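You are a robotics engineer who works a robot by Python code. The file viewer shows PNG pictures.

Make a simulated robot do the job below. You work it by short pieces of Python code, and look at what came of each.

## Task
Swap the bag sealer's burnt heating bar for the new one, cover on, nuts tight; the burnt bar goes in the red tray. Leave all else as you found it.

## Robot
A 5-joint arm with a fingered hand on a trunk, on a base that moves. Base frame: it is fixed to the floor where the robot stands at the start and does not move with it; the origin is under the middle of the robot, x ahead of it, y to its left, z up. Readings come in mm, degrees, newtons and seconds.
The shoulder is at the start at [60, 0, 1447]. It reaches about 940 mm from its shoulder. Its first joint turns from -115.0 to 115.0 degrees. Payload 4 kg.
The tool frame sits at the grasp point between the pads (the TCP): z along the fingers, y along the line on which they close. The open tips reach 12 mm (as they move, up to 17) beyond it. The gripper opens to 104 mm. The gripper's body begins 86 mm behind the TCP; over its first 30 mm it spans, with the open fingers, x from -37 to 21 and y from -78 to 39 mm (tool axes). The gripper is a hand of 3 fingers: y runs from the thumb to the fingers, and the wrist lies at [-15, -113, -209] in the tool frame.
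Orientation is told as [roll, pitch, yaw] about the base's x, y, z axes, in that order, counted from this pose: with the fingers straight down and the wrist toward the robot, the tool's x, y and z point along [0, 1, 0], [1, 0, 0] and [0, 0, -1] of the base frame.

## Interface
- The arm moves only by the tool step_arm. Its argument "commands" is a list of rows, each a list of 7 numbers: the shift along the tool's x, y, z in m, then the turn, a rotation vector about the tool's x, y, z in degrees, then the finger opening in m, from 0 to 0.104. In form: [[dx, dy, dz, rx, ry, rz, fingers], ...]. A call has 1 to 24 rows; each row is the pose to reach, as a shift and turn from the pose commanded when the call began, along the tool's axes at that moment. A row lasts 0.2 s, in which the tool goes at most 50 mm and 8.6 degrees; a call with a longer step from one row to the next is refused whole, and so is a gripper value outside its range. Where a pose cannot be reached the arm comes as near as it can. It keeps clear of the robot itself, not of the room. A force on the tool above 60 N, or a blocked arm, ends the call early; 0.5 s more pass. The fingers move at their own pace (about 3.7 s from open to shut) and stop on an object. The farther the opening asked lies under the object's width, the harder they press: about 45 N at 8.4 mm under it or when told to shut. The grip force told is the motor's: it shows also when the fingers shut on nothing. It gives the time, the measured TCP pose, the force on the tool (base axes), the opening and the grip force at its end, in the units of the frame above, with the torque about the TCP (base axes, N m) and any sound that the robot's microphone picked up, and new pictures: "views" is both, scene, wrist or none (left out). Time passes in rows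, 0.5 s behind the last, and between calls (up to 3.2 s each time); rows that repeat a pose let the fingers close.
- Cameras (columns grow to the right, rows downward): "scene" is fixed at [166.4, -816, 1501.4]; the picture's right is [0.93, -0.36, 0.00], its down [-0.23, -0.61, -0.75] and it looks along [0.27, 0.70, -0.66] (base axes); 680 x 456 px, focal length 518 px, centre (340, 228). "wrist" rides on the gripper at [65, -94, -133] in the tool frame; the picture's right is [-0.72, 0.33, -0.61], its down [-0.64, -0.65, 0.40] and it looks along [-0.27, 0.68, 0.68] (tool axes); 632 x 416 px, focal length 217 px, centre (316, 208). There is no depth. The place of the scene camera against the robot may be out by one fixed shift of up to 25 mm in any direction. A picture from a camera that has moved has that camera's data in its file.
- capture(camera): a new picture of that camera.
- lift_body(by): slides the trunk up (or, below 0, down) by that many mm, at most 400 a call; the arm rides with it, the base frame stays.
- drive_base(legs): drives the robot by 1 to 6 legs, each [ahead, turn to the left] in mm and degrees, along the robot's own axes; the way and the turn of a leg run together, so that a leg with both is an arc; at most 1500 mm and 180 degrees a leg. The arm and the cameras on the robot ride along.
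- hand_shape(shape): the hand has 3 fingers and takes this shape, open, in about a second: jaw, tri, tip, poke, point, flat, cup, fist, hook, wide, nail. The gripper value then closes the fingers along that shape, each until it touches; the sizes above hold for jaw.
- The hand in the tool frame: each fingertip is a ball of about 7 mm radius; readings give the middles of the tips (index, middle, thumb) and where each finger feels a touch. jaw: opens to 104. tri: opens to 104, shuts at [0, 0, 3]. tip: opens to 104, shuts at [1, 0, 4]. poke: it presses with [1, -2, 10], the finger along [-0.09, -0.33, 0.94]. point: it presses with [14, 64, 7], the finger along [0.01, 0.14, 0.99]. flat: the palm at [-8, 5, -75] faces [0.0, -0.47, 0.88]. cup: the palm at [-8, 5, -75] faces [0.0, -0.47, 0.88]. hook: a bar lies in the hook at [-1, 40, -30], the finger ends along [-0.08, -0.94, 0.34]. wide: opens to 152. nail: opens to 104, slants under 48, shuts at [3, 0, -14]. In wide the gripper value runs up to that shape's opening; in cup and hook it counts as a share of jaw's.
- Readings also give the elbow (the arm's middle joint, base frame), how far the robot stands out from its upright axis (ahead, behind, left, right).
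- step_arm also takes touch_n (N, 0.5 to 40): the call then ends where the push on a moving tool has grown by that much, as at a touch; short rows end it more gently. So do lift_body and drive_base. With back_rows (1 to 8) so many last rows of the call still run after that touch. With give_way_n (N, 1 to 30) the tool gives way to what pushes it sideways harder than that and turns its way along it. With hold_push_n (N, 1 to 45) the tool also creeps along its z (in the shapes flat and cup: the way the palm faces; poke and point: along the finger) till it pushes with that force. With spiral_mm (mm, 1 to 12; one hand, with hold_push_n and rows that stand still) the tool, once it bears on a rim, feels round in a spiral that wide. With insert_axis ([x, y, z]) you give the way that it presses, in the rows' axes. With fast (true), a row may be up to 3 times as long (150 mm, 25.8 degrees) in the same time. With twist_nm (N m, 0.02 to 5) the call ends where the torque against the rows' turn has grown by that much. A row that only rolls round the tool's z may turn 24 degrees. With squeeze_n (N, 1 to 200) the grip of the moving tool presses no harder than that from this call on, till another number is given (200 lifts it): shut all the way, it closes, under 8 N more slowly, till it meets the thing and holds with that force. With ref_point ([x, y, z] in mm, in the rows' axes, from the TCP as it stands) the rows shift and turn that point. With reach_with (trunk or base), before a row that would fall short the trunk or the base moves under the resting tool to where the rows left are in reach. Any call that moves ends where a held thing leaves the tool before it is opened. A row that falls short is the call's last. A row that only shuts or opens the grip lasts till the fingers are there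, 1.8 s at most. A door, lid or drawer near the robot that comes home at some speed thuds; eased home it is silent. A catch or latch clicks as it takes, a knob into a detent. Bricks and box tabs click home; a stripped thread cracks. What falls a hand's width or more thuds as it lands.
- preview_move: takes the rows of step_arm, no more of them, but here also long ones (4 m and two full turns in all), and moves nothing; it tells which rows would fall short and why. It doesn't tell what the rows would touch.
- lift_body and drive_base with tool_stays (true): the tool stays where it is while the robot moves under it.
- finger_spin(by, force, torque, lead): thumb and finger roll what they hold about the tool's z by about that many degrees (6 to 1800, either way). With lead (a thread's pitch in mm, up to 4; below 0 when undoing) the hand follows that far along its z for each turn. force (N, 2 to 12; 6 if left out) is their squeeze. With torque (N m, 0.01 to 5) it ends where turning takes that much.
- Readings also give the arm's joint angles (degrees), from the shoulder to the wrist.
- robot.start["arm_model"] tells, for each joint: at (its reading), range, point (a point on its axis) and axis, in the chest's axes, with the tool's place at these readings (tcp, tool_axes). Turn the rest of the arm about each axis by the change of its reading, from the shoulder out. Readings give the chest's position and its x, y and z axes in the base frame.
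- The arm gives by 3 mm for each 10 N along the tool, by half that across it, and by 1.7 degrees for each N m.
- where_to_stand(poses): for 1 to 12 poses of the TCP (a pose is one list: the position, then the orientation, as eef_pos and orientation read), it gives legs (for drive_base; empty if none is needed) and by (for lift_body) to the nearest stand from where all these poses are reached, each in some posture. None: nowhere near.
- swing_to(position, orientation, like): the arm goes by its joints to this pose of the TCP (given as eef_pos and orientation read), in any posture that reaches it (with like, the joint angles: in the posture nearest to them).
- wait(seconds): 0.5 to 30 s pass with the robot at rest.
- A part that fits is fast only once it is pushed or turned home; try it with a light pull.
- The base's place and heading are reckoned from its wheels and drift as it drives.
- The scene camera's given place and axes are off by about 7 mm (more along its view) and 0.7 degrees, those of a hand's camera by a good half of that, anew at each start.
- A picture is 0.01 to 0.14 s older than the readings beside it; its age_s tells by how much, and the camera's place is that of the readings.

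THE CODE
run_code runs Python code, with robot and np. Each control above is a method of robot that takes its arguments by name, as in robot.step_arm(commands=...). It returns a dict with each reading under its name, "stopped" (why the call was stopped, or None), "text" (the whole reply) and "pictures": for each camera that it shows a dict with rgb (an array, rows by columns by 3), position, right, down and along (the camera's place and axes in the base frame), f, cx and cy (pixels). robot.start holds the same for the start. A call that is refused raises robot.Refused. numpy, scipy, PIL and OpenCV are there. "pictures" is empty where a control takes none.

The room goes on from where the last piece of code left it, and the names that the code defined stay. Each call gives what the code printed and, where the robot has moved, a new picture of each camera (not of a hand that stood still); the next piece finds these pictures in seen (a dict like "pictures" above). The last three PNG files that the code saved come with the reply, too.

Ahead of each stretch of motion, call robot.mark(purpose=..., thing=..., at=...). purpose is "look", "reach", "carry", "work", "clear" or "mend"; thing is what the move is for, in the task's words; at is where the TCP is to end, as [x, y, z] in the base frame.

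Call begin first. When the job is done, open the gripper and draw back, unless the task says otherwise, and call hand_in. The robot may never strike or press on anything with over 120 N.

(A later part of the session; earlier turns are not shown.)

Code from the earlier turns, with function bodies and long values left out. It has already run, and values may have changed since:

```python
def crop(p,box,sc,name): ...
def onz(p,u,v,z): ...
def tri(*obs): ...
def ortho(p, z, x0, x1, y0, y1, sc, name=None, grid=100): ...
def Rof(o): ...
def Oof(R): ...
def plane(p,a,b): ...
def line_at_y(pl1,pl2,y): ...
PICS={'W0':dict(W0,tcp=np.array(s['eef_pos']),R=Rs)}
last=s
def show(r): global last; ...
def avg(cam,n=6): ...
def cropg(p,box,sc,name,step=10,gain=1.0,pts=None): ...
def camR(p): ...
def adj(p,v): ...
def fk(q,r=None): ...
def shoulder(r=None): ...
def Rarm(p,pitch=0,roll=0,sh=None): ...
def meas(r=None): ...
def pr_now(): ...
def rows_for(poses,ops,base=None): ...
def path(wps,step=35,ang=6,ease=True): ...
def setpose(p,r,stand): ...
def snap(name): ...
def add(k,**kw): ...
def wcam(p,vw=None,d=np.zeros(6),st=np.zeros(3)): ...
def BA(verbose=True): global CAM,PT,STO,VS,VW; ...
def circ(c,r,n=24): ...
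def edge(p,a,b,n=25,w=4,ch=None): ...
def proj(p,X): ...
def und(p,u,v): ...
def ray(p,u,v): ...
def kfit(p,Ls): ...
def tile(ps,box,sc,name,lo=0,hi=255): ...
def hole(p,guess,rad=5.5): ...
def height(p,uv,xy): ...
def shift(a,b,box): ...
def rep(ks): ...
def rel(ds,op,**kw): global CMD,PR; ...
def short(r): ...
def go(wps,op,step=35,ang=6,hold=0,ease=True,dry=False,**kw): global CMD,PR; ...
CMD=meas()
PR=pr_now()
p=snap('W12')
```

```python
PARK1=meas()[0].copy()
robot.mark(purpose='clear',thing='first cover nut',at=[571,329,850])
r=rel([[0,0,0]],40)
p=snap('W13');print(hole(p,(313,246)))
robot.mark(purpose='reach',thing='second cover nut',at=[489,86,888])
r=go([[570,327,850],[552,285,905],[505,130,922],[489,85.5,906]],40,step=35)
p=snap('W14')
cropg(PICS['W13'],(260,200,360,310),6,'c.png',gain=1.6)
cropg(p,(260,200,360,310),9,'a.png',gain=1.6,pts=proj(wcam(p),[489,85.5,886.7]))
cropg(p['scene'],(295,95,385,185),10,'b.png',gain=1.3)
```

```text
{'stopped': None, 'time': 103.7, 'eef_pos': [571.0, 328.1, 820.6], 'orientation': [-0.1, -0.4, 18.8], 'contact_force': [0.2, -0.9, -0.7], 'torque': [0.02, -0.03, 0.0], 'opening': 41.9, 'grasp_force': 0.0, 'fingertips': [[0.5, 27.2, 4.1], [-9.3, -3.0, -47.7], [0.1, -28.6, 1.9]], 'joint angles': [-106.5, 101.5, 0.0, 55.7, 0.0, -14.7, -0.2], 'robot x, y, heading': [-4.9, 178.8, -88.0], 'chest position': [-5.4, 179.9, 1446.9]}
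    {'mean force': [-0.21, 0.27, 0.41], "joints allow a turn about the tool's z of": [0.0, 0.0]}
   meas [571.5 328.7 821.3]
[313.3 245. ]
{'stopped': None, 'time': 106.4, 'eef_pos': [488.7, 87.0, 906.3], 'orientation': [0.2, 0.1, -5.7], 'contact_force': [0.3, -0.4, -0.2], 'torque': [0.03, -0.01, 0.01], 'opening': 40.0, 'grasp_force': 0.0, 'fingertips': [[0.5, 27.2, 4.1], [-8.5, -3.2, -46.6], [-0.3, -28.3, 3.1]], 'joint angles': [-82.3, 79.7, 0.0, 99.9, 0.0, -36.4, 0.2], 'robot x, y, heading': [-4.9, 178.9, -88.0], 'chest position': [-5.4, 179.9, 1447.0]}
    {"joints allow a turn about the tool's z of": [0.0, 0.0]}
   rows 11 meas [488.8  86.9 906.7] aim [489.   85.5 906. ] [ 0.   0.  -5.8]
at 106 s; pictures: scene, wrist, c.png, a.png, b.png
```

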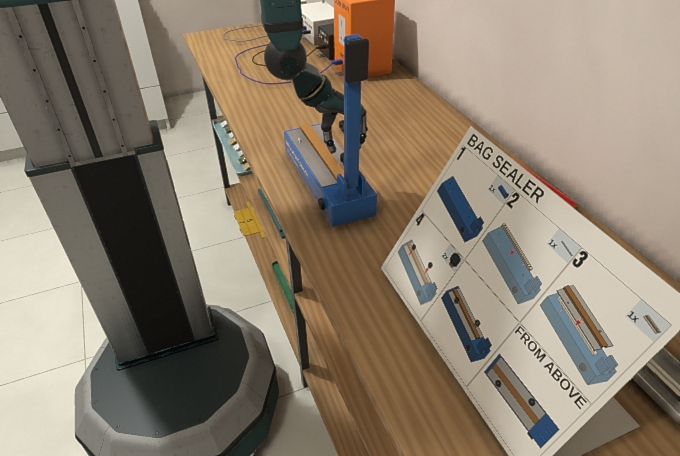

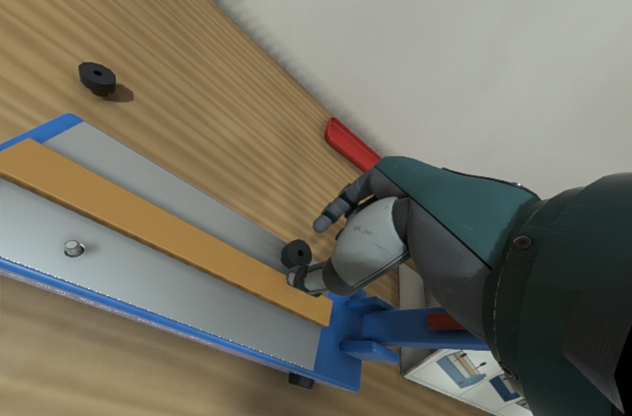

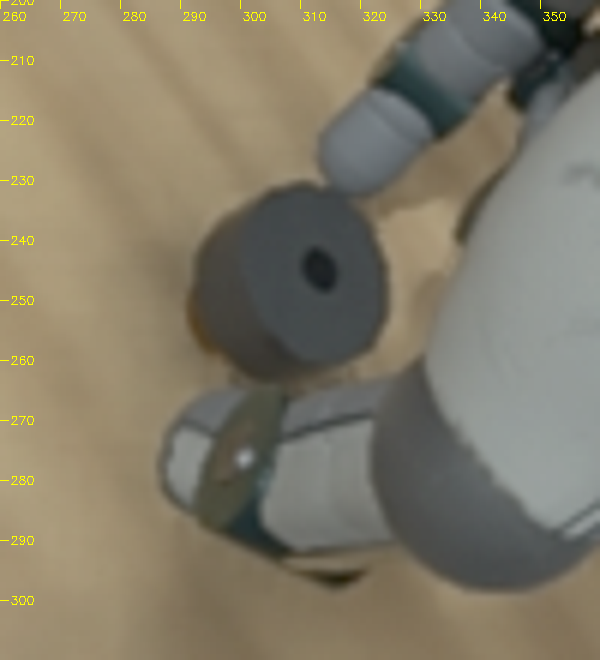

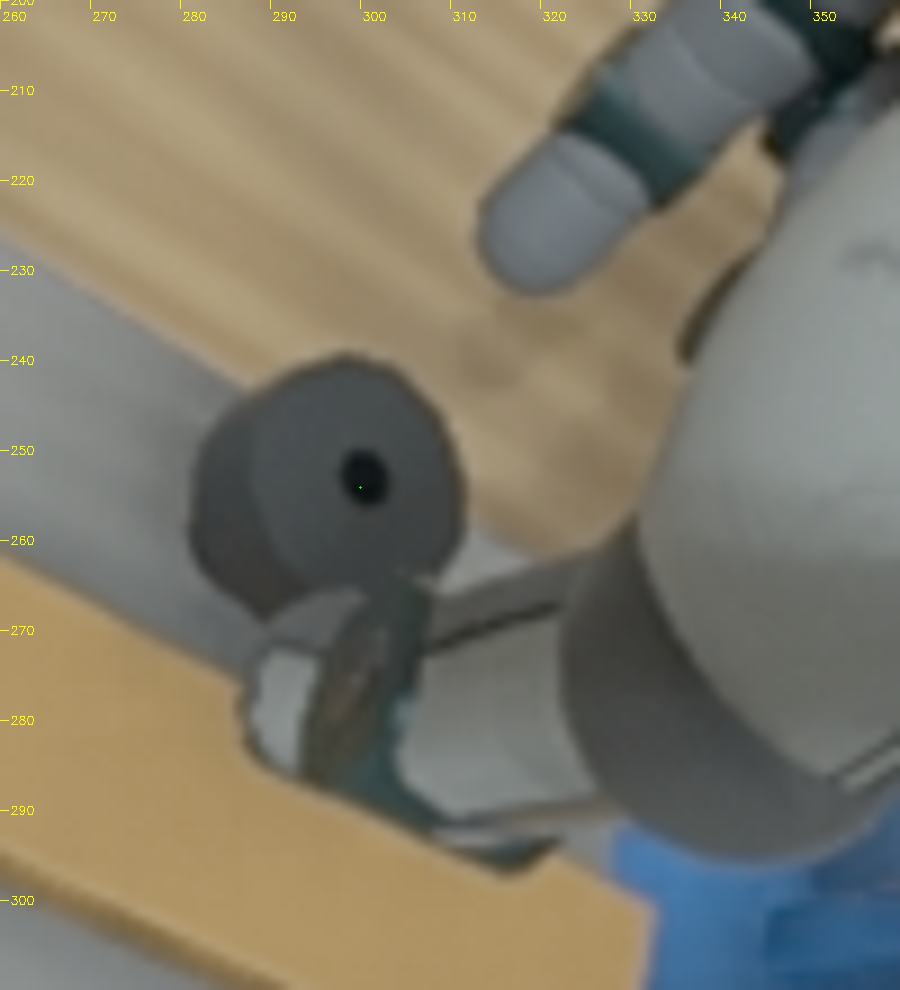

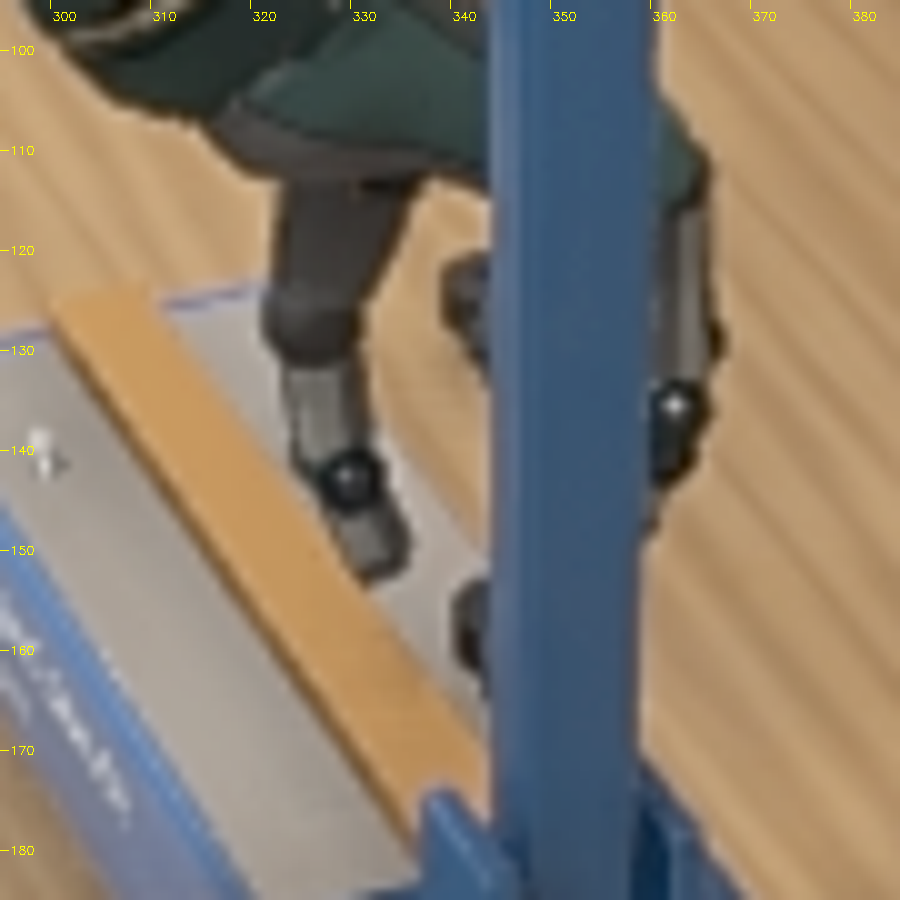

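```python
c=wcam(PICS['W14']);N2=onz(c,*hole(PICS['W14'],(300.5,253)),886.7);print(N2,c['tcp'])
CMD=(c['tcp'],CMD[1])
r=go([[N2[0],N2[1],887.3]],35,step=12)
p=snap('W15');print(hole(p,(312.4,246.5)))
robot.mark(purpose='work',thing='second cover nut',at=[float(N2[0]),float(N2[1]),887])
r=show(robot.finger_spin(by=-280,force=10));p=snap('W16')
def rep2(ref,ks,xy,box):
    for k in ks:
        p=PICS[k];h=hole(p,(313,246));sh=shift(PICS[ref],p,box);print(k,np.round(h,2).tolist(),np.round(sh,2).tolist(),np.round(height(wcam(PICS[ref]),h-sh,xy),2).tolist())
rep2('W15',['W15','W16'],N2[:2],(290,305,400,400))
tile([PICS[k] for k in('W15','W16')],(280,220,340,275),8,'a.png',15,150)
```

```text
[489.9  85.2 886.7] [489.1  86.6 906.2]
{'stopped': None, 'time': 107.4, 'eef_pos': [489.3, 83.3, 887.2], 'orientation': [0.0, 0.2, -5.8], 'contact_force': [0.0, -0.3, -0.9], 'torque': [0.02, 0.0, -0.02], 'opening': 37.5, 'grasp_force': 0.1, 'fingertips': [[1.2, 24.5, 4.0], [-8.5, -3.2, -46.6], [-0.5, -25.3, 1.6]], 'joint angles': [-82.0, 82.9, 0.0, 96.7, 0.0, -36.3, 0.0], 'robot x, y, heading': [-4.9, 178.8, -88.0], 'chest position': [-5.4, 179.9, 1447.0]}
    {"joints allow a turn about the tool's z of": [0.0, 0.0]}
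   rows 3 meas [489.2  83.7 887.5] aim [489.9  85.2 887.3] [ 0.   0.  -5.8]
[310.5 246.1]
{'stopped': None, 'time': 130.5, 'eef_pos': [489.3, 83.7, 887.5], 'orientation': [0.0, 0.1, -5.8], 'contact_force': [0.3, 0.4, 0.7], 'torque': [0.02, -0.02, -0.03], 'opening': 31.9, 'grasp_force': 0.0, 'fingertips': [[0.1, 21.2, 3.5], [-7.7, -4.2, -50.2], [0.9, -22.8, 2.1]], 'joint angles': [-82.1, 82.9, 0.0, 96.8, 0.0, -36.4, 0.1], 'robot x, y, heading': [-4.9, 178.8, -88.0], 'chest position': [-5.4, 179.8, 1446.9]}
    {'mean force': [0.66, -0.79, 0.12], 'fingers rolled': -280.0, 'strokes': 10}
W15 [310.53, 246.1] [0.0, 0.0] [489.44, 84.55, 886.89]
W16 [311.27, 246.19] [0.13, 0.22] [489.37, 84.46, 887.66]
at 131 s; pictures: scene, wrist, a.png
```

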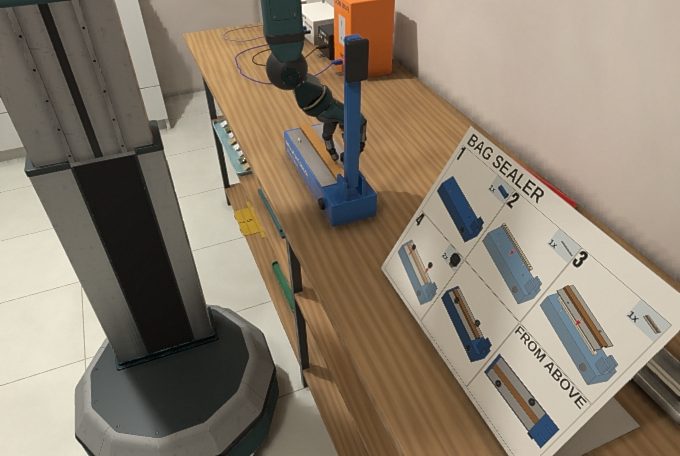

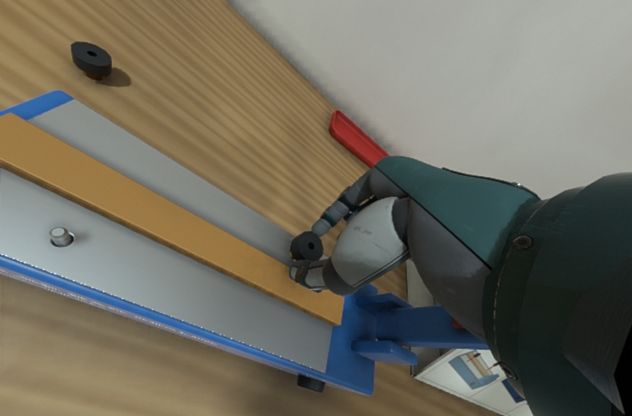

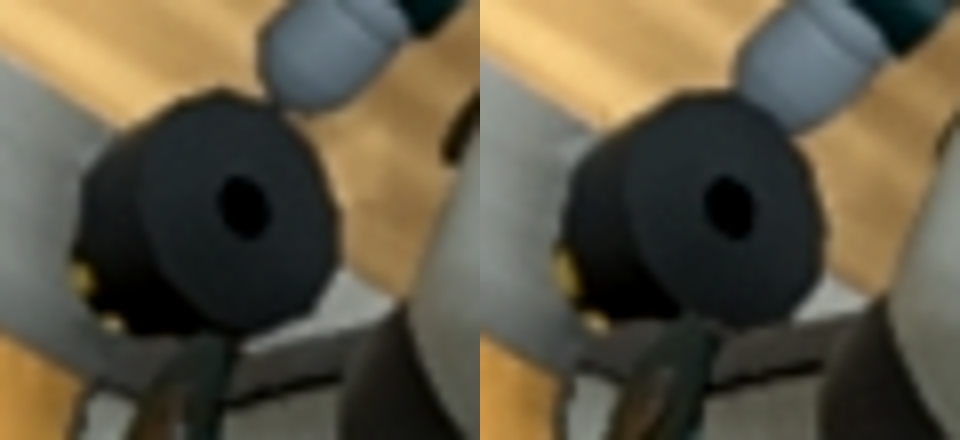

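```python
r=rel([[0.3,1.1,1.3]],last['opening'])
r=show(robot.finger_spin(by=-330,force=6));p=snap('W17')
r=show(robot.finger_spin(by=-270,force=6));p=snap('W18')
rep2('W15',['W15','W16','W17','W18'],N2[:2],(290,305,400,400))
tile([PICS[k] for k in('W16','W17','W18')],(280,220,340,275),8,'a.png',15,150)
```

```text
{'stopped': None, 'time': 131.1, 'eef_pos': [489.5, 84.3, 888.5], 'orientation': [0.0, 0.1, -5.8], 'contact_force': [0.5, -0.5, -0.7], 'torque': [0.02, -0.02, -0.05], 'opening': 32.6, 'grasp_force': 0.0, 'fingertips': [[0.0, 23.1, 3.8], [-8.8, -4.3, -47.5], [0.9, -22.8, 2.1]], 'joint angles': [-82.1, 82.7, 0.0, 96.9, 0.0, -36.4, 0.1], 'robot x, y, heading': [-4.9, 178.8, -88.0], 'chest position': [-5.4, 179.9, 1446.9]}
    {"joints allow a turn about the tool's z of": [0.0, 0.0]}
   meas [489.5  84.6 888.8]
{'stopped': None, 'time': 155.8, 'eef_pos': [489.7, 84.6, 889.9], 'orientation': [0.1, 0.2, -5.8], 'contact_force': [0.0, -0.7, 0.0], 'torque': [0.0, 0.02, 0.01], 'opening': 29.6, 'grasp_force': 0.1, 'fingertips': [[0.0, 23.1, 3.8], [-7.5, -3.4, -51.0], [-1.5, -23.5, 2.5]], 'joint angles': [-82.2, 82.6, 0.0, 96.9, 0.0, -36.4, 0.2], 'robot x, y, heading': [-4.9, 178.8, -88.0], 'chest position': [-5.4, 179.8, 1446.9]}
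    {'mean force': [0.56, -0.98, 0.24], 'fingers rolled': -330.0, 'strokes': 11}
{'stopped': None, 'time': 176.5, 'eef_pos': [489.6, 84.6, 889.9], 'orientation': [0.1, 0.2, -5.9], 'contact_force': [-0.5, 0.1, 0.3], 'torque': [0.01, 0.02, 0.02], 'opening': 31.6, 'grasp_force': 0.1, 'fingertips': [[-0.1, 21.6, 3.8], [-8.3, -2.6, -51.2], [-1.4, -23.2, 1.8]], 'joint angles': [-82.2, 82.6, 0.0, 96.9, 0.0, -36.4, 0.2], 'robot x, y, heading': [-4.9, 178.8, -88.0], 'chest position': [-5.4, 179.8, 1446.9]}
    {'mean force': [0.46, -0.36, 0.01], 'fingers rolled': -272.0, 'strokes': 9}
W15 [310.53, 246.1] [0.0, 0.0] [489.44, 84.55, 886.89]
W16 [311.27, 246.19] [0.13, 0.22] [489.37, 84.46, 887.66]
W17 [311.79, 247.24] [-0.36, 1.04] [489.04, 84.05, 888.7]
W18 [312.55, 247.28] [-0.32, 0.94] [488.82, 83.78, 889.43]
at 177 s; pictures: scene, wrist, a.png
```

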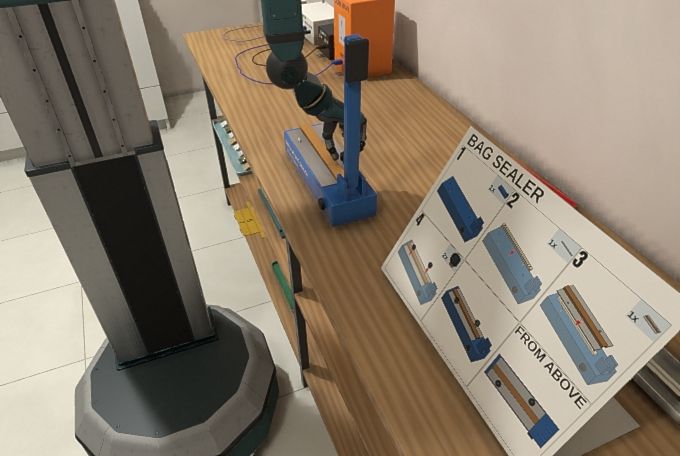

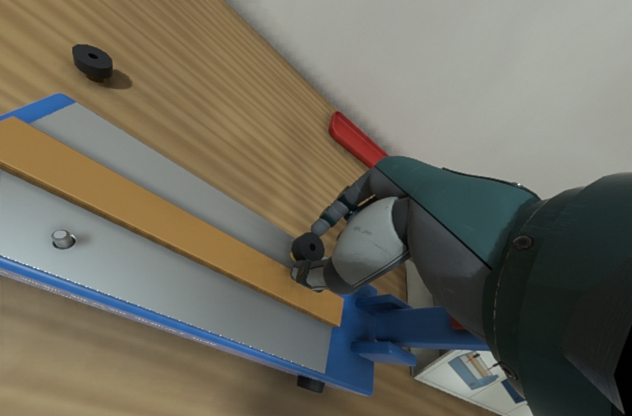

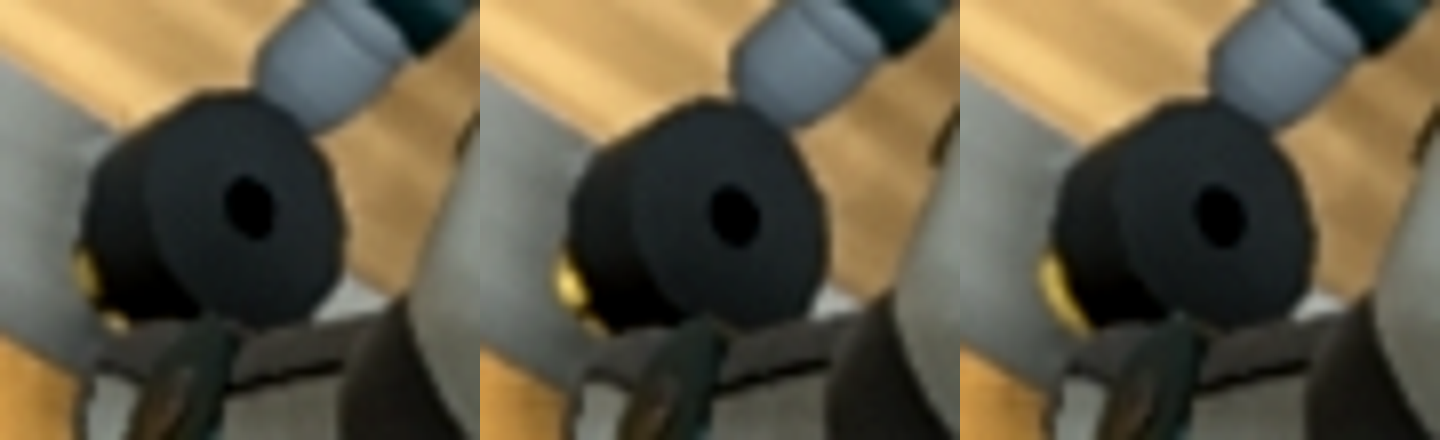

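```python
robot.mark(purpose='carry',thing='second cover nut',at=[352,110,821])
r=rel([[0,0,-1],[0,0,-1],[0,0,1],[0,0,3],[0,0,7],[0,0,14],[0,0,24]],[last['opening'],0,0,0,0,0,0],squeeze_n=8,touch_n=4)
p=snap('W19');print(hole(p,(313,246)))
cropg(p,(260,200,360,310),9,'a.png',gain=1.6)
```

```text
{'stopped': None, 'time': 179.3, 'eef_pos': [489.2, 84.6, 913.5], 'orientation': [0.1, 0.3, -5.9], 'contact_force': [-0.4, -0.6, -0.8], 'torque': [0.03, -0.02, 0.04], 'opening': 22.7, 'grasp_force': 8.0, 'fingertips': [[0.2, 16.3, 3.1], [-7.5, -3.0, -57.7], [-0.1, -19.4, 1.8]], 'joint angles': [-82.2, 78.7, 0.0, 100.7, 0.0, -36.2, 0.2], 'robot x, y, heading': [-4.9, 178.8, -88.0], 'chest position': [-5.4, 179.9, 1446.9]}
    {'touch': [[1.5, 12.5, 3.9], None, [-0.5, -13.0, 1.8]], "joints allow a turn about the tool's z of": [0.0, 0.0]}
   meas [489.4  85.2 913.3]
[313.3 247.6]
at 179 s; pictures: scene, wrist, a.png
```

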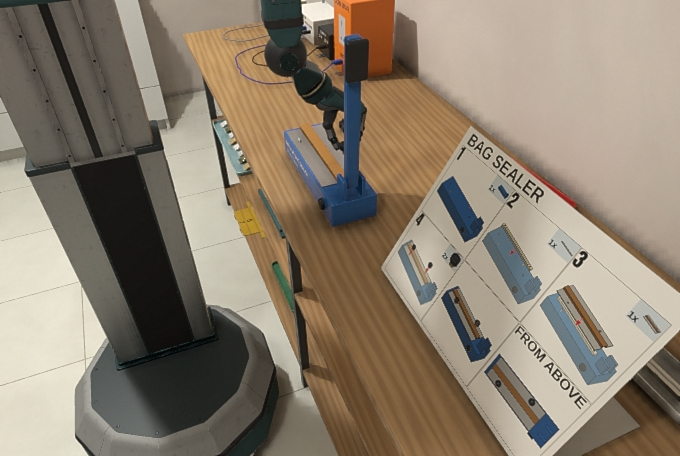

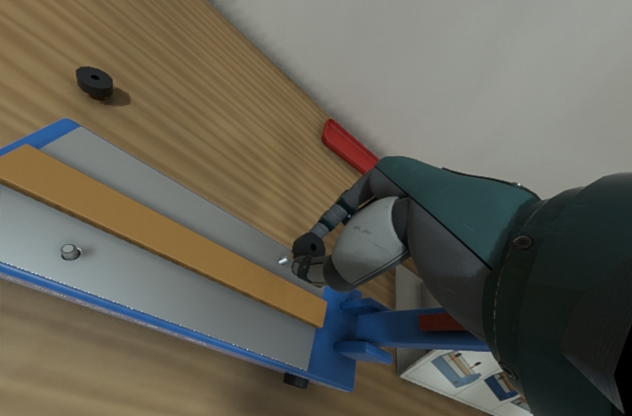

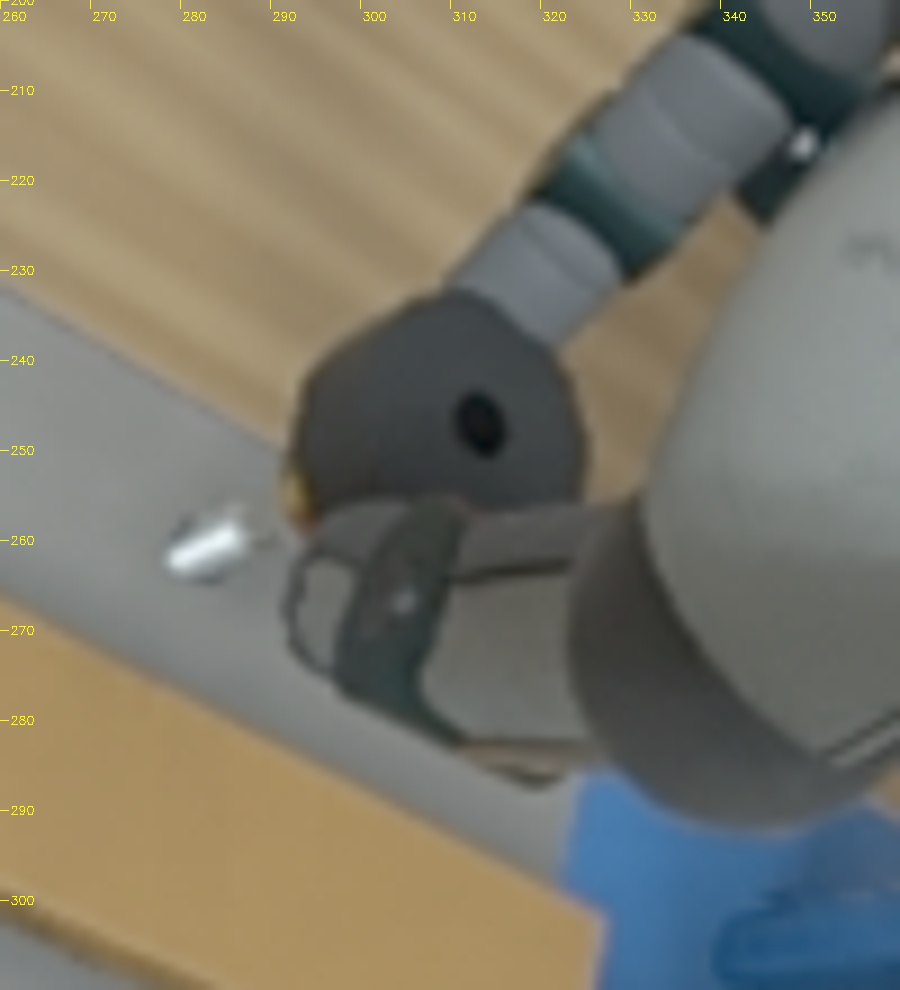

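```python
r=go([[400,112,912],[354,124,885],[350,125,829]],0,step=35)
r=rel([[0,0,-z] for z in np.arange(2,14,1.5)],0,touch_n=1.5)
p=snap('W20');print(hole(p,(313,246)))
cropg(p,(260,200,360,310),9,'a.png',gain=1.6)
cropg(p['scene'],(235,125,325,215),10,'b.png',gain=1.3)
cropg(PICS['W19'],(0,100,380,400),3.5,'c.png',step=20)
```

```text
{'stopped': None, 'time': 181.0, 'eef_pos': [349.1, 125.0, 830.3], 'orientation': [0.2, 0.3, -1.8], 'contact_force': [-0.4, 0.5, -0.1], 'torque': [0.0, -0.01, 0.0], 'opening': 22.4, 'grasp_force': 8.2, 'fingertips': [[0.2, 16.3, 3.1], [-7.6, -1.2, -58.1], [-0.1, -19.4, 1.8]], 'joint angles': [-86.4, 94.5, 0.0, 107.1, 0.0, -58.3, 0.3], 'robot x, y, heading': [-4.9, 178.8, -88.0], 'chest position': [-5.5, 179.9, 1447.0]}
    {'touch': [[0.2, 11.9, 4.2], None, [-1.3, -12.9, 2.1]], "joints allow a turn about the tool's z of": [0.0, 0.0]}
   rows 7 meas [348.9 125.5 830.1] aim [350. 125. 829.] [ 0.   0.  -1.6]
{'stopped': "stopped in row 7: the force on the tool changed by as much as was asked; the commanded pose now lies on the row's line, as far along as the tool got", 'time': 182.9, 'eef_pos': [350.8, 122.9, 821.9], 'orientation': [0.1, 0.3, -1.8], 'contact_force': [0.1, -0.4, 1.0], 'torque': [0.02, 0.0, -0.01], 'opening': 22.4, 'grasp_force': 7.8, 'fingertips': [[0.2, 16.3, 3.1], [-7.6, -1.2, -58.1], [-0.1, -19.4, 1.8]], 'joint angles': [-86.2, 95.8, 0.0, 105.4, 0.0, -57.9, 0.2], 'robot x, y, heading': [-4.9, 178.8, -88.0], 'chest position': [-5.5, 179.9, 1446.9]}
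    {'touch': [[0.2, 12.2, 4.0], None, [-1.1, -12.8, 2.1]], "joints allow a turn about the tool's z of": [0.0, 0.0], 'stopped in row 7': "the force on the tool changed by as much as was asked; the commanded pose now lies on the row's line, as far along as the tool got"}
   meas [350.2 123.7 821.8]
[313.9 247.4]
at 183 s; pictures: scene, wrist, a.png, b.png, c.png
```

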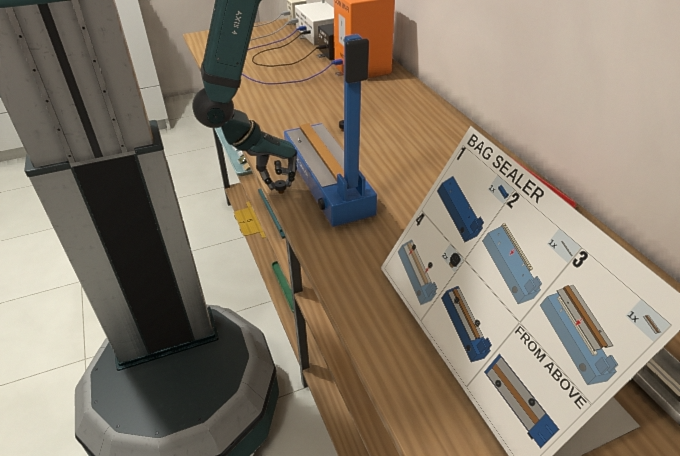

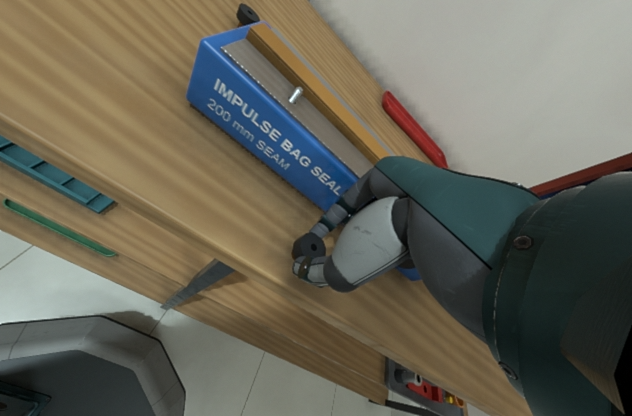

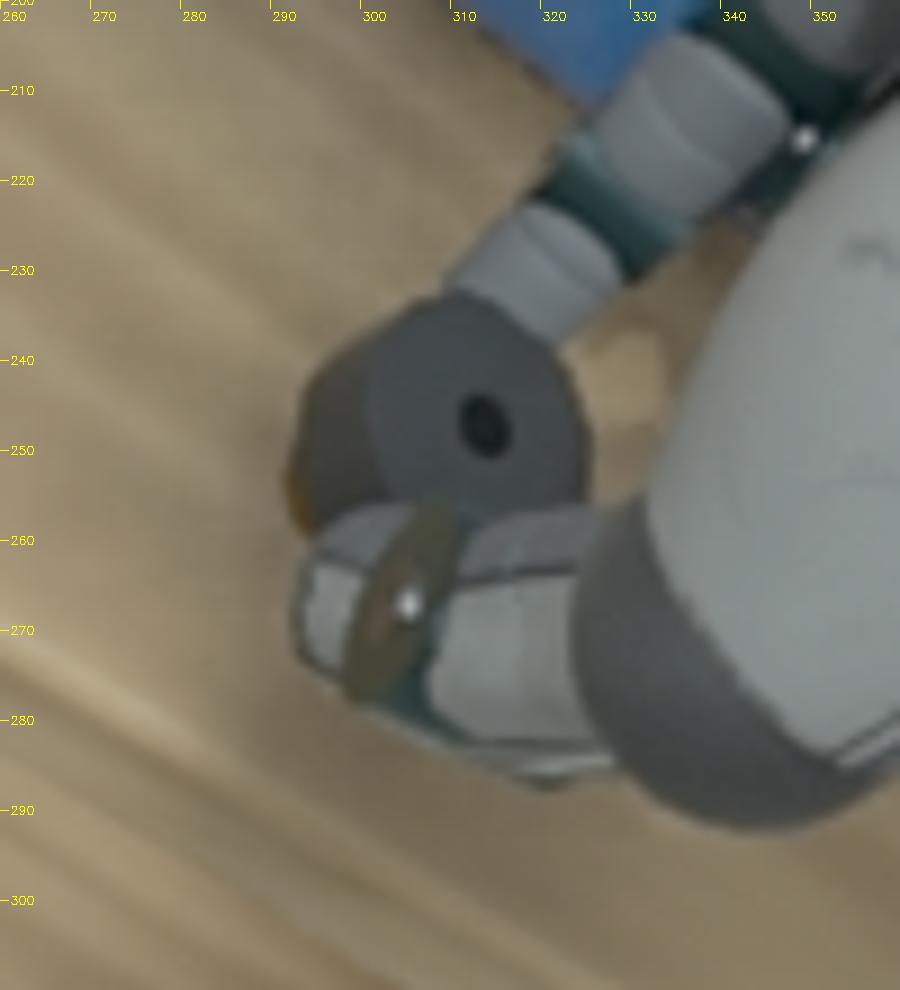

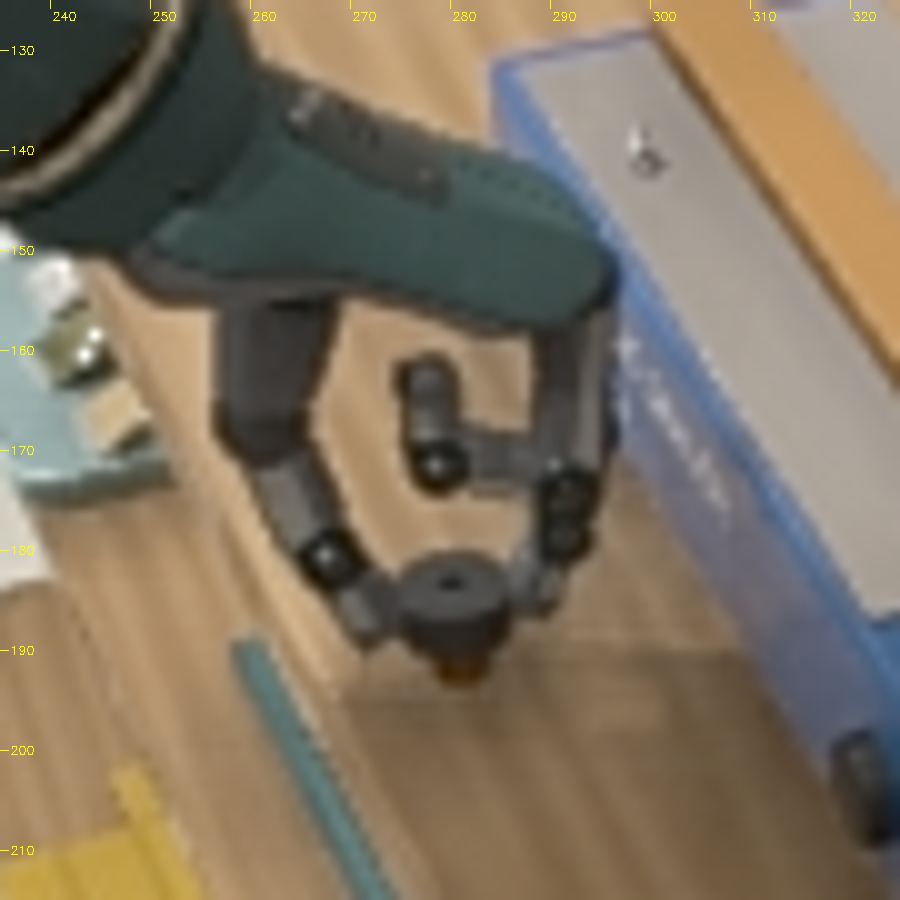

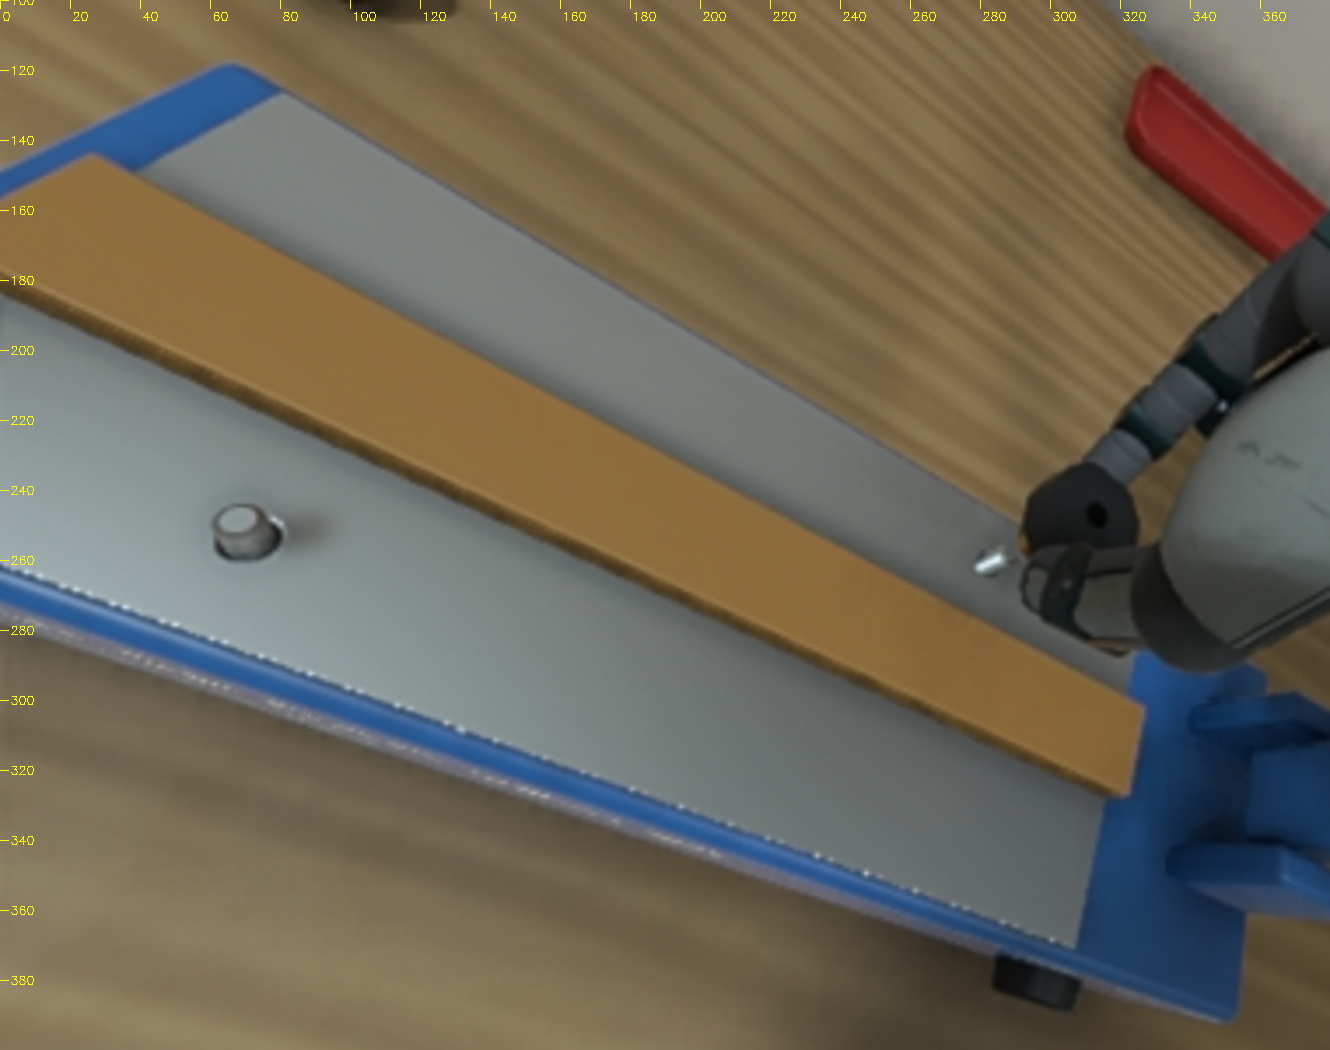

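```python
PARK2=meas()[0].copy()
robot.mark(purpose='clear',thing='second cover nut',at=[350,124,860])
r=rel([[0,0,0]],38)
p=snap('W21');print(hole(p,(313,246)))
robot.mark(purpose='reach',thing='cover',at=[456,148,874])
r=go([[350,124,855],[385,132,903],[455.8,148.4,905]],38,step=35)
r=show(robot.hand_shape(shape='jaw'))
p=snap('W22')
cropg(p,(60,120,420,416),3.6,'a.png',step=20,pts=proj(wcam(p),[PT[k] for k in PT if k[:3] in('cov','rid')]))
```

```text
{'stopped': None, 'time': 184.2, 'eef_pos': [350.9, 122.9, 821.7], 'orientation': [0.1, 0.3, -1.8], 'contact_force': [0.8, 0.0, 0.3], 'torque': [-0.02, -0.01, -0.02], 'opening': 37.8, 'grasp_force': 0.2, 'fingertips': [[1.1, 26.4, 4.5], [-9.5, -3.5, -47.7], [0.1, -27.2, 2.5]], 'joint angles': [-86.2, 95.8, 0.0, 105.4, 0.0, -57.9, 0.2], 'robot x, y, heading': [-4.9, 178.8, -88.0], 'chest position': [-5.4, 179.9, 1446.9]}
    {'mean force': [-0.02, 0.09, 0.45], "joints allow a turn about the tool's z of": [0.0, 0.0]}
   meas [350.3 123.7 821.7]
[313.9 247.5]
{'stopped': None, 'time': 185.9, 'eef_pos': [454.9, 148.6, 906.2], 'orientation': [0.0, 0.2, 1.8], 'contact_force': [0.2, 0.7, 0.1], 'torque': [0.02, 0.0, 0.01], 'opening': 37.1, 'grasp_force': 0.1, 'fingertips': [[0.3, 25.6, 4.6], [-9.5, -3.5, -47.7], [0.1, -27.2, 2.5]], 'joint angles': [-89.7, 79.6, 0.0, 105.5, 0.0, -41.9, 0.1], 'robot x, y, heading': [-4.9, 178.8, -88.0], 'chest position': [-5.3, 179.9, 1447.0]}
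    {"joints allow a turn about the tool's z of": [0.0, 0.0]}
   rows 6 meas [454.9 149.  905.8] aim [455.8 148.4 905. ] [0.  0.  1.7]
{'stopped': None, 'time': 186.8, 'eef_pos': [454.9, 148.7, 905.9], 'orientation': [0.1, 0.1, 1.8], 'contact_force': [-0.4, 1.2, -0.2], 'torque': [0.01, 0.0, 0.01], 'opening': 99.0, 'grasp_force': 0.0, 'fingertips': [[4.8, 57.8, 3.7], [-11.7, 50.9, 5.3], [-0.8, -59.2, 1.5]], 'joint angles': [-89.7, 79.7, 0.0, 105.5, 0.0, -42.1, 0.1], 'robot x, y, heading': [-4.9, 178.8, -88.0], 'chest position': [-5.4, 179.9, 1446.9]}
at 187 s; pictures: scene, wrist, a.png
```

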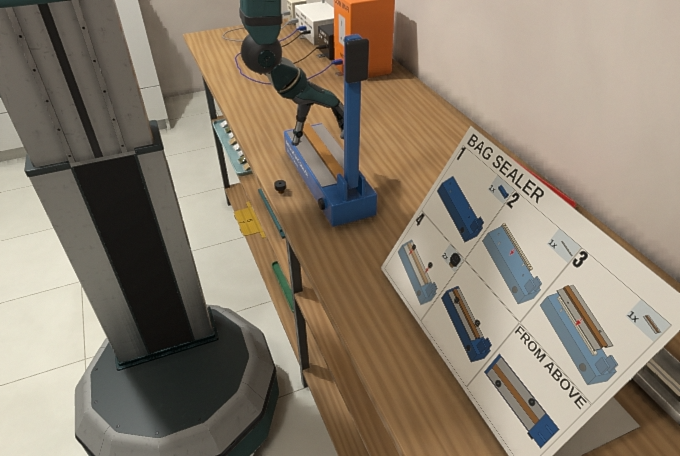

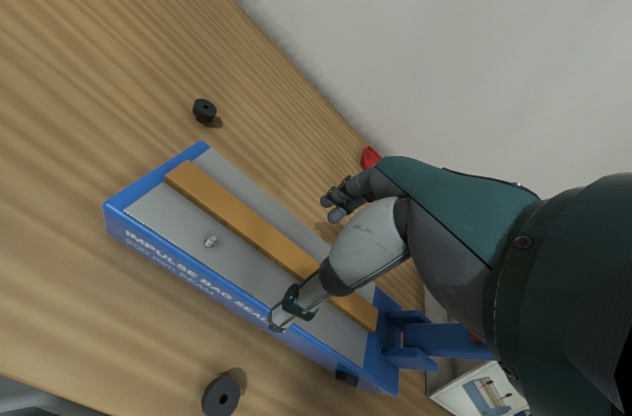

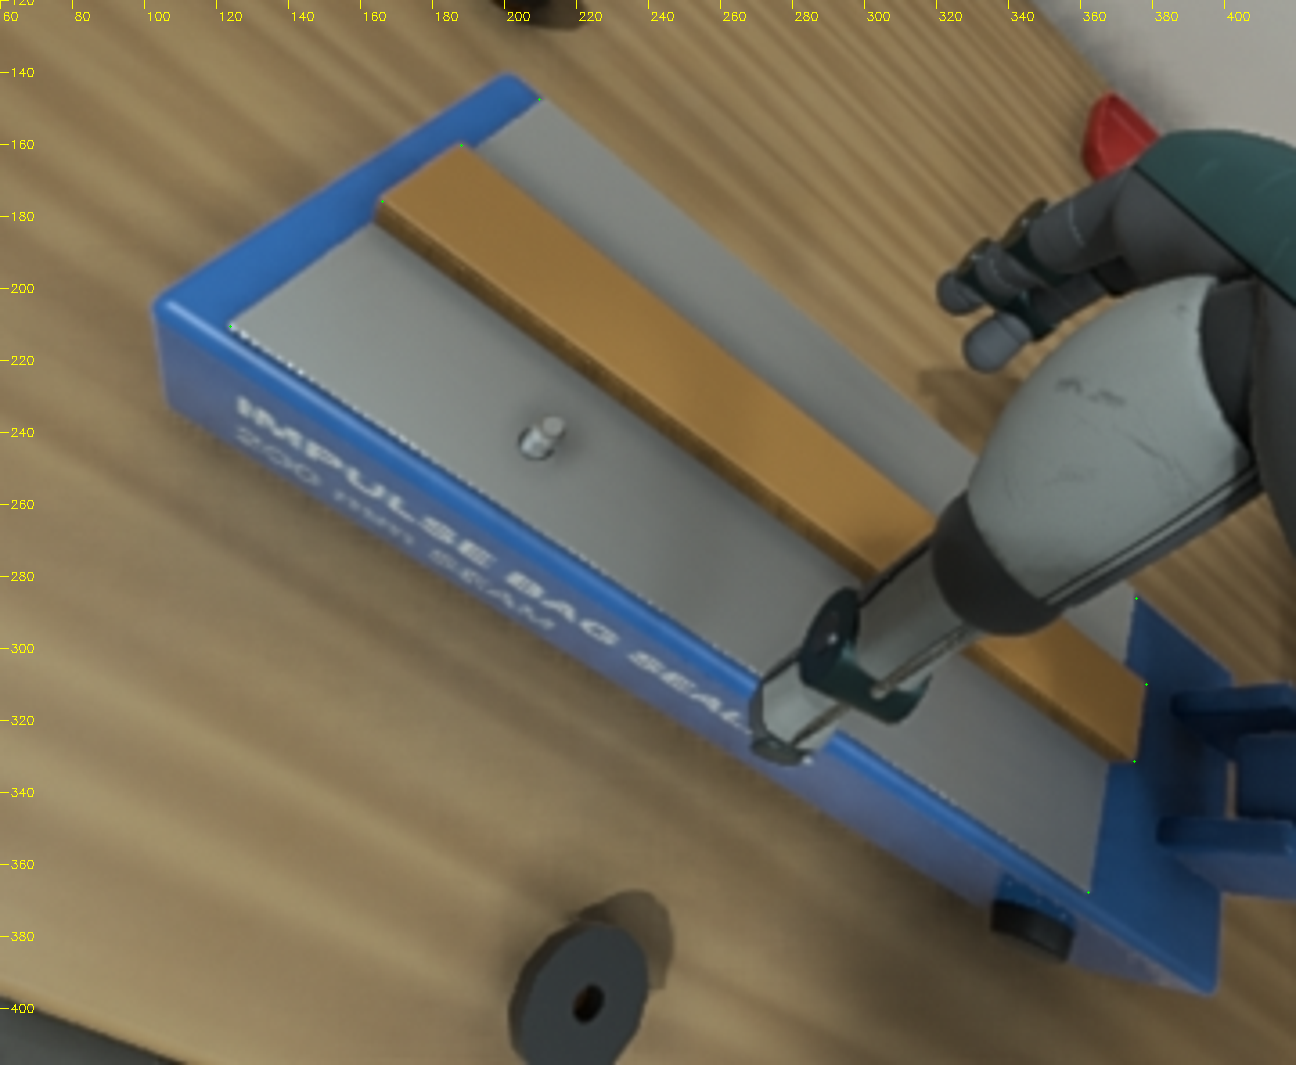

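```python
add('W22',covL=(123.8,210.3),covLb=(210.6,147.3),covR=(362.4,367.6),covRb=(375.3,286),ridL=(165.3,175.4),ridLb=(188,159.8),ridR=(374.7,331.8),ridRb=(378.3,310),topL=(102.2,203.8),topR=(397.5,396),stud1=(213.9,238.4),hole1=(209,243))
add('W19',covLb=(80.8,125.8),covR=(307.3,370.7),ridLb=(26.6,143.2),ridR=(322.6,327.7),ridRb=(327.2,302),stud1=(68.3,248.7),hole1=(71.2,253),topR=(352.8,391.3))
add('W14',nut2=tuple(hole(PICS['W14'],(300.5,253))));add('W15',nut2=tuple(hole(PICS['W15'],(310.5,246))));add('W4',nut1=tuple(hole(PICS['W4'],(312.7,247.8))));add('W5',nut1=tuple(hole(PICS['W5'],(312.5,247.3))))
add('W21',p2=tuple(hole(PICS['W21'],(313,246))));add('W22',p2=(223.3,398.6));add('S',p2=(280,183.3))
add('W13',p1=tuple(hole(PICS['W13'],(313,246))));add('W22',p1=tuple(hole(PICS['W22'],(205,106),3.5)));add('W14',p1=tuple(hole(PICS['W14'],(98,73),5.5)))
BA()
CC=np.mean([PT[k] for k in('ridL','ridLb','ridR','ridRb')],0);print(CC,CAM['W22']['tcp'],CAM['W5']['tcp'],CAM['W15']['tcp'])
r=go([[456.8,148,880]],38,step=4,ease=False)
r=rel([[0,0,-z] for z in np.arange(1.5,12,1.5)],38,touch_n=2)
p=snap('W23')
cropg(p,(260,200,360,310),9,'a.png',gain=1.3)
cropg(p['scene'],(275,105,365,195),10,'b.png',gain=1.3)
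```

```text
rms 0.5511044347272582 [-2.9  3.9 19.2  0.7 -1.4  0.1] [-0.34, 2.51, -8.51, 0.21, -0.25, -0.16] {0: array([-1.1,  3.1,  0.5]), 1: array([-0.5, -1.4, -0.1])}
nut1 [423.6 211.7 885.7] [0.2, 0.2, 0.2, 0.2, 0.2, 0.1]
topL [403.3 279.2 858.4] [0.2, 0.8, 0.5, 0.3, 0.5]
botL [403.3 279.5 804.7] [0.8, 0.6, 0.3, 0.3]
topR [416.  -36.7 858.4] [0.2, 0.3, 0.4, 0.2, 0.3]
botR [416.  -37.7 804.7] [0.3, 0.2, 0.3]
covR [416.5  24.1 862. ] [0.4, 0.1, 0.1, 0.3, 0.2, 0.3]
ear [440.9  -1.7 903.9] [0.2, 0.1]
knob [406.4  11.2 829.9] [0.1, 0.4, 0.9, 0.6]
bdBL [ 460.4 -181.4  804.5] [0.2, 0.2]
bdTL [ 610.6 -174.6 1065.4] [0.4, 0.4]
tabL [ 263.9 1211.7  799.4] [0.4, 0.6]
nut2 [490.3  84.4 885.7] [0.2, 0.3, 0.9, 0.2, 0.2]
covL [406.8 267.6 861.8] [0.3, 0.5, 0.2, 0.1]
covLb [498.1 271.9 861.5] [0.2, 2.1, 0.4, 0.2, 0.4]
covRb [506.3  26.6 861.6] [0.3, 1.1, 0.0]
ridL [440.6 268.8 871.6] [0.4, 0.6, 0.5, 0.3]
ridLb [463.8 269.8 872. ] [0.4, 0.3, 0.3, 0.2, 0.2]
ridR [450.2  25.6 871.9] [0.3, 0.1, 0.2, 0.1]
ridRb [473.8  26.2 871.8] [0.1, 0.3, 0.3, 0.5]
stud1 [423.3 211.2 874.9] [0.3, 0.2]
hole1 [423.7 211.8 862.3] [0.3, 0.2]
p2 [349.7 123.1 822.9] [0.1, 0.1, 0.4]
p1 [573.5 329.  821.8] [0.1, 0.2, 0.0]
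[('W0', 'S', 2, array([-0.2, -0.5])), ('W0', 'S', 1, array([0. , 0.1])), ('W1', 'S', 2, array([ 0.5, -0.3])), ('W1', 'S', 1, array([-0.4,  0.3])), ('W1', 'W', 0, array([-0.3,  0.4])), ('W1', 'W', 1, array([0.3, 0. ])), ('W1', 'W', 2, array([ 1.4, -7.4])), ('W3', 'S', 2, array([-0.1, -0. ])), ('W3', 'S', 0, array([-0.5,  0.3])), ('W3', 'S', 1, array([0. , 0.1])), ('W3', 'W', 0, array([0.3, 0.4])), ('W2', 'W', 0, array([-0.4, -0.6]))]
[457.1 147.6 871.8] [455.  148.7 905.1] [422.3 212.7 887.5] [489.5  83.2 887.1]
{'stopped': None, 'time': 188.6, 'eef_pos': [458.0, 148.9, 880.7], 'orientation': [-0.1, 0.1, 1.6], 'contact_force': [0.1, 0.2, -0.3], 'torque': [0.02, 0.01, 0.04], 'opening': 38.4, 'grasp_force': 0.0, 'fingertips': [[5.4, 26.5, 3.4], [-11.1, 26.6, 4.0], [0.6, -26.6, 3.2]], 'joint angles': [-89.7, 83.9, 0.0, 101.1, 0.0, -42.0, 0.0], 'robot x, y, heading': [-4.9, 178.8, -88.0], 'chest position': [-5.4, 179.9, 1446.9]}
    {"joints allow a turn about the tool's z of": [0.0, 0.0]}
   rows 7 meas [457.5 149.2 880.4] aim [456.8 148.  880. ] [0.  0.  1.6]
{'stopped': "stopped in row 5: the force on the tool changed by as much as was asked; the commanded pose now lies on the row's line, as far along as the tool got", 'time': 190.0, 'eef_pos': [455.8, 149.0, 875.5], 'orientation': [0.0, 0.1, 1.6], 'contact_force': [0.0, 0.5, 1.3], 'torque': [0.0, 0.01, -0.01], 'opening': 38.8, 'grasp_force': 0.1, 'fingertips': [[6.3, 26.4, 3.5], [-11.1, 26.6, 4.0], [0.6, -26.6, 3.2]], 'joint angles': [-89.7, 84.7, 0.0, 100.4, 0.0, -42.0, 0.1], 'robot x, y, heading': [-4.9, 178.8, -88.0], 'chest position': [-5.5, 179.9, 1446.9]}
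    {'touch': [[10.6, 26.9, 11.9], None, [4.1, -30.8, 11.7]], "joints allow a turn about the tool's z of": [0.0, 0.0], 'stopped in row 5': "the force on the tool changed by as much as was asked; the commanded pose now lies on the row's line, as far along as the tool got"}
   meas [455.9 149.2 875.4]
at 190 s; pictures: scene, wrist, a.png, b.png
```

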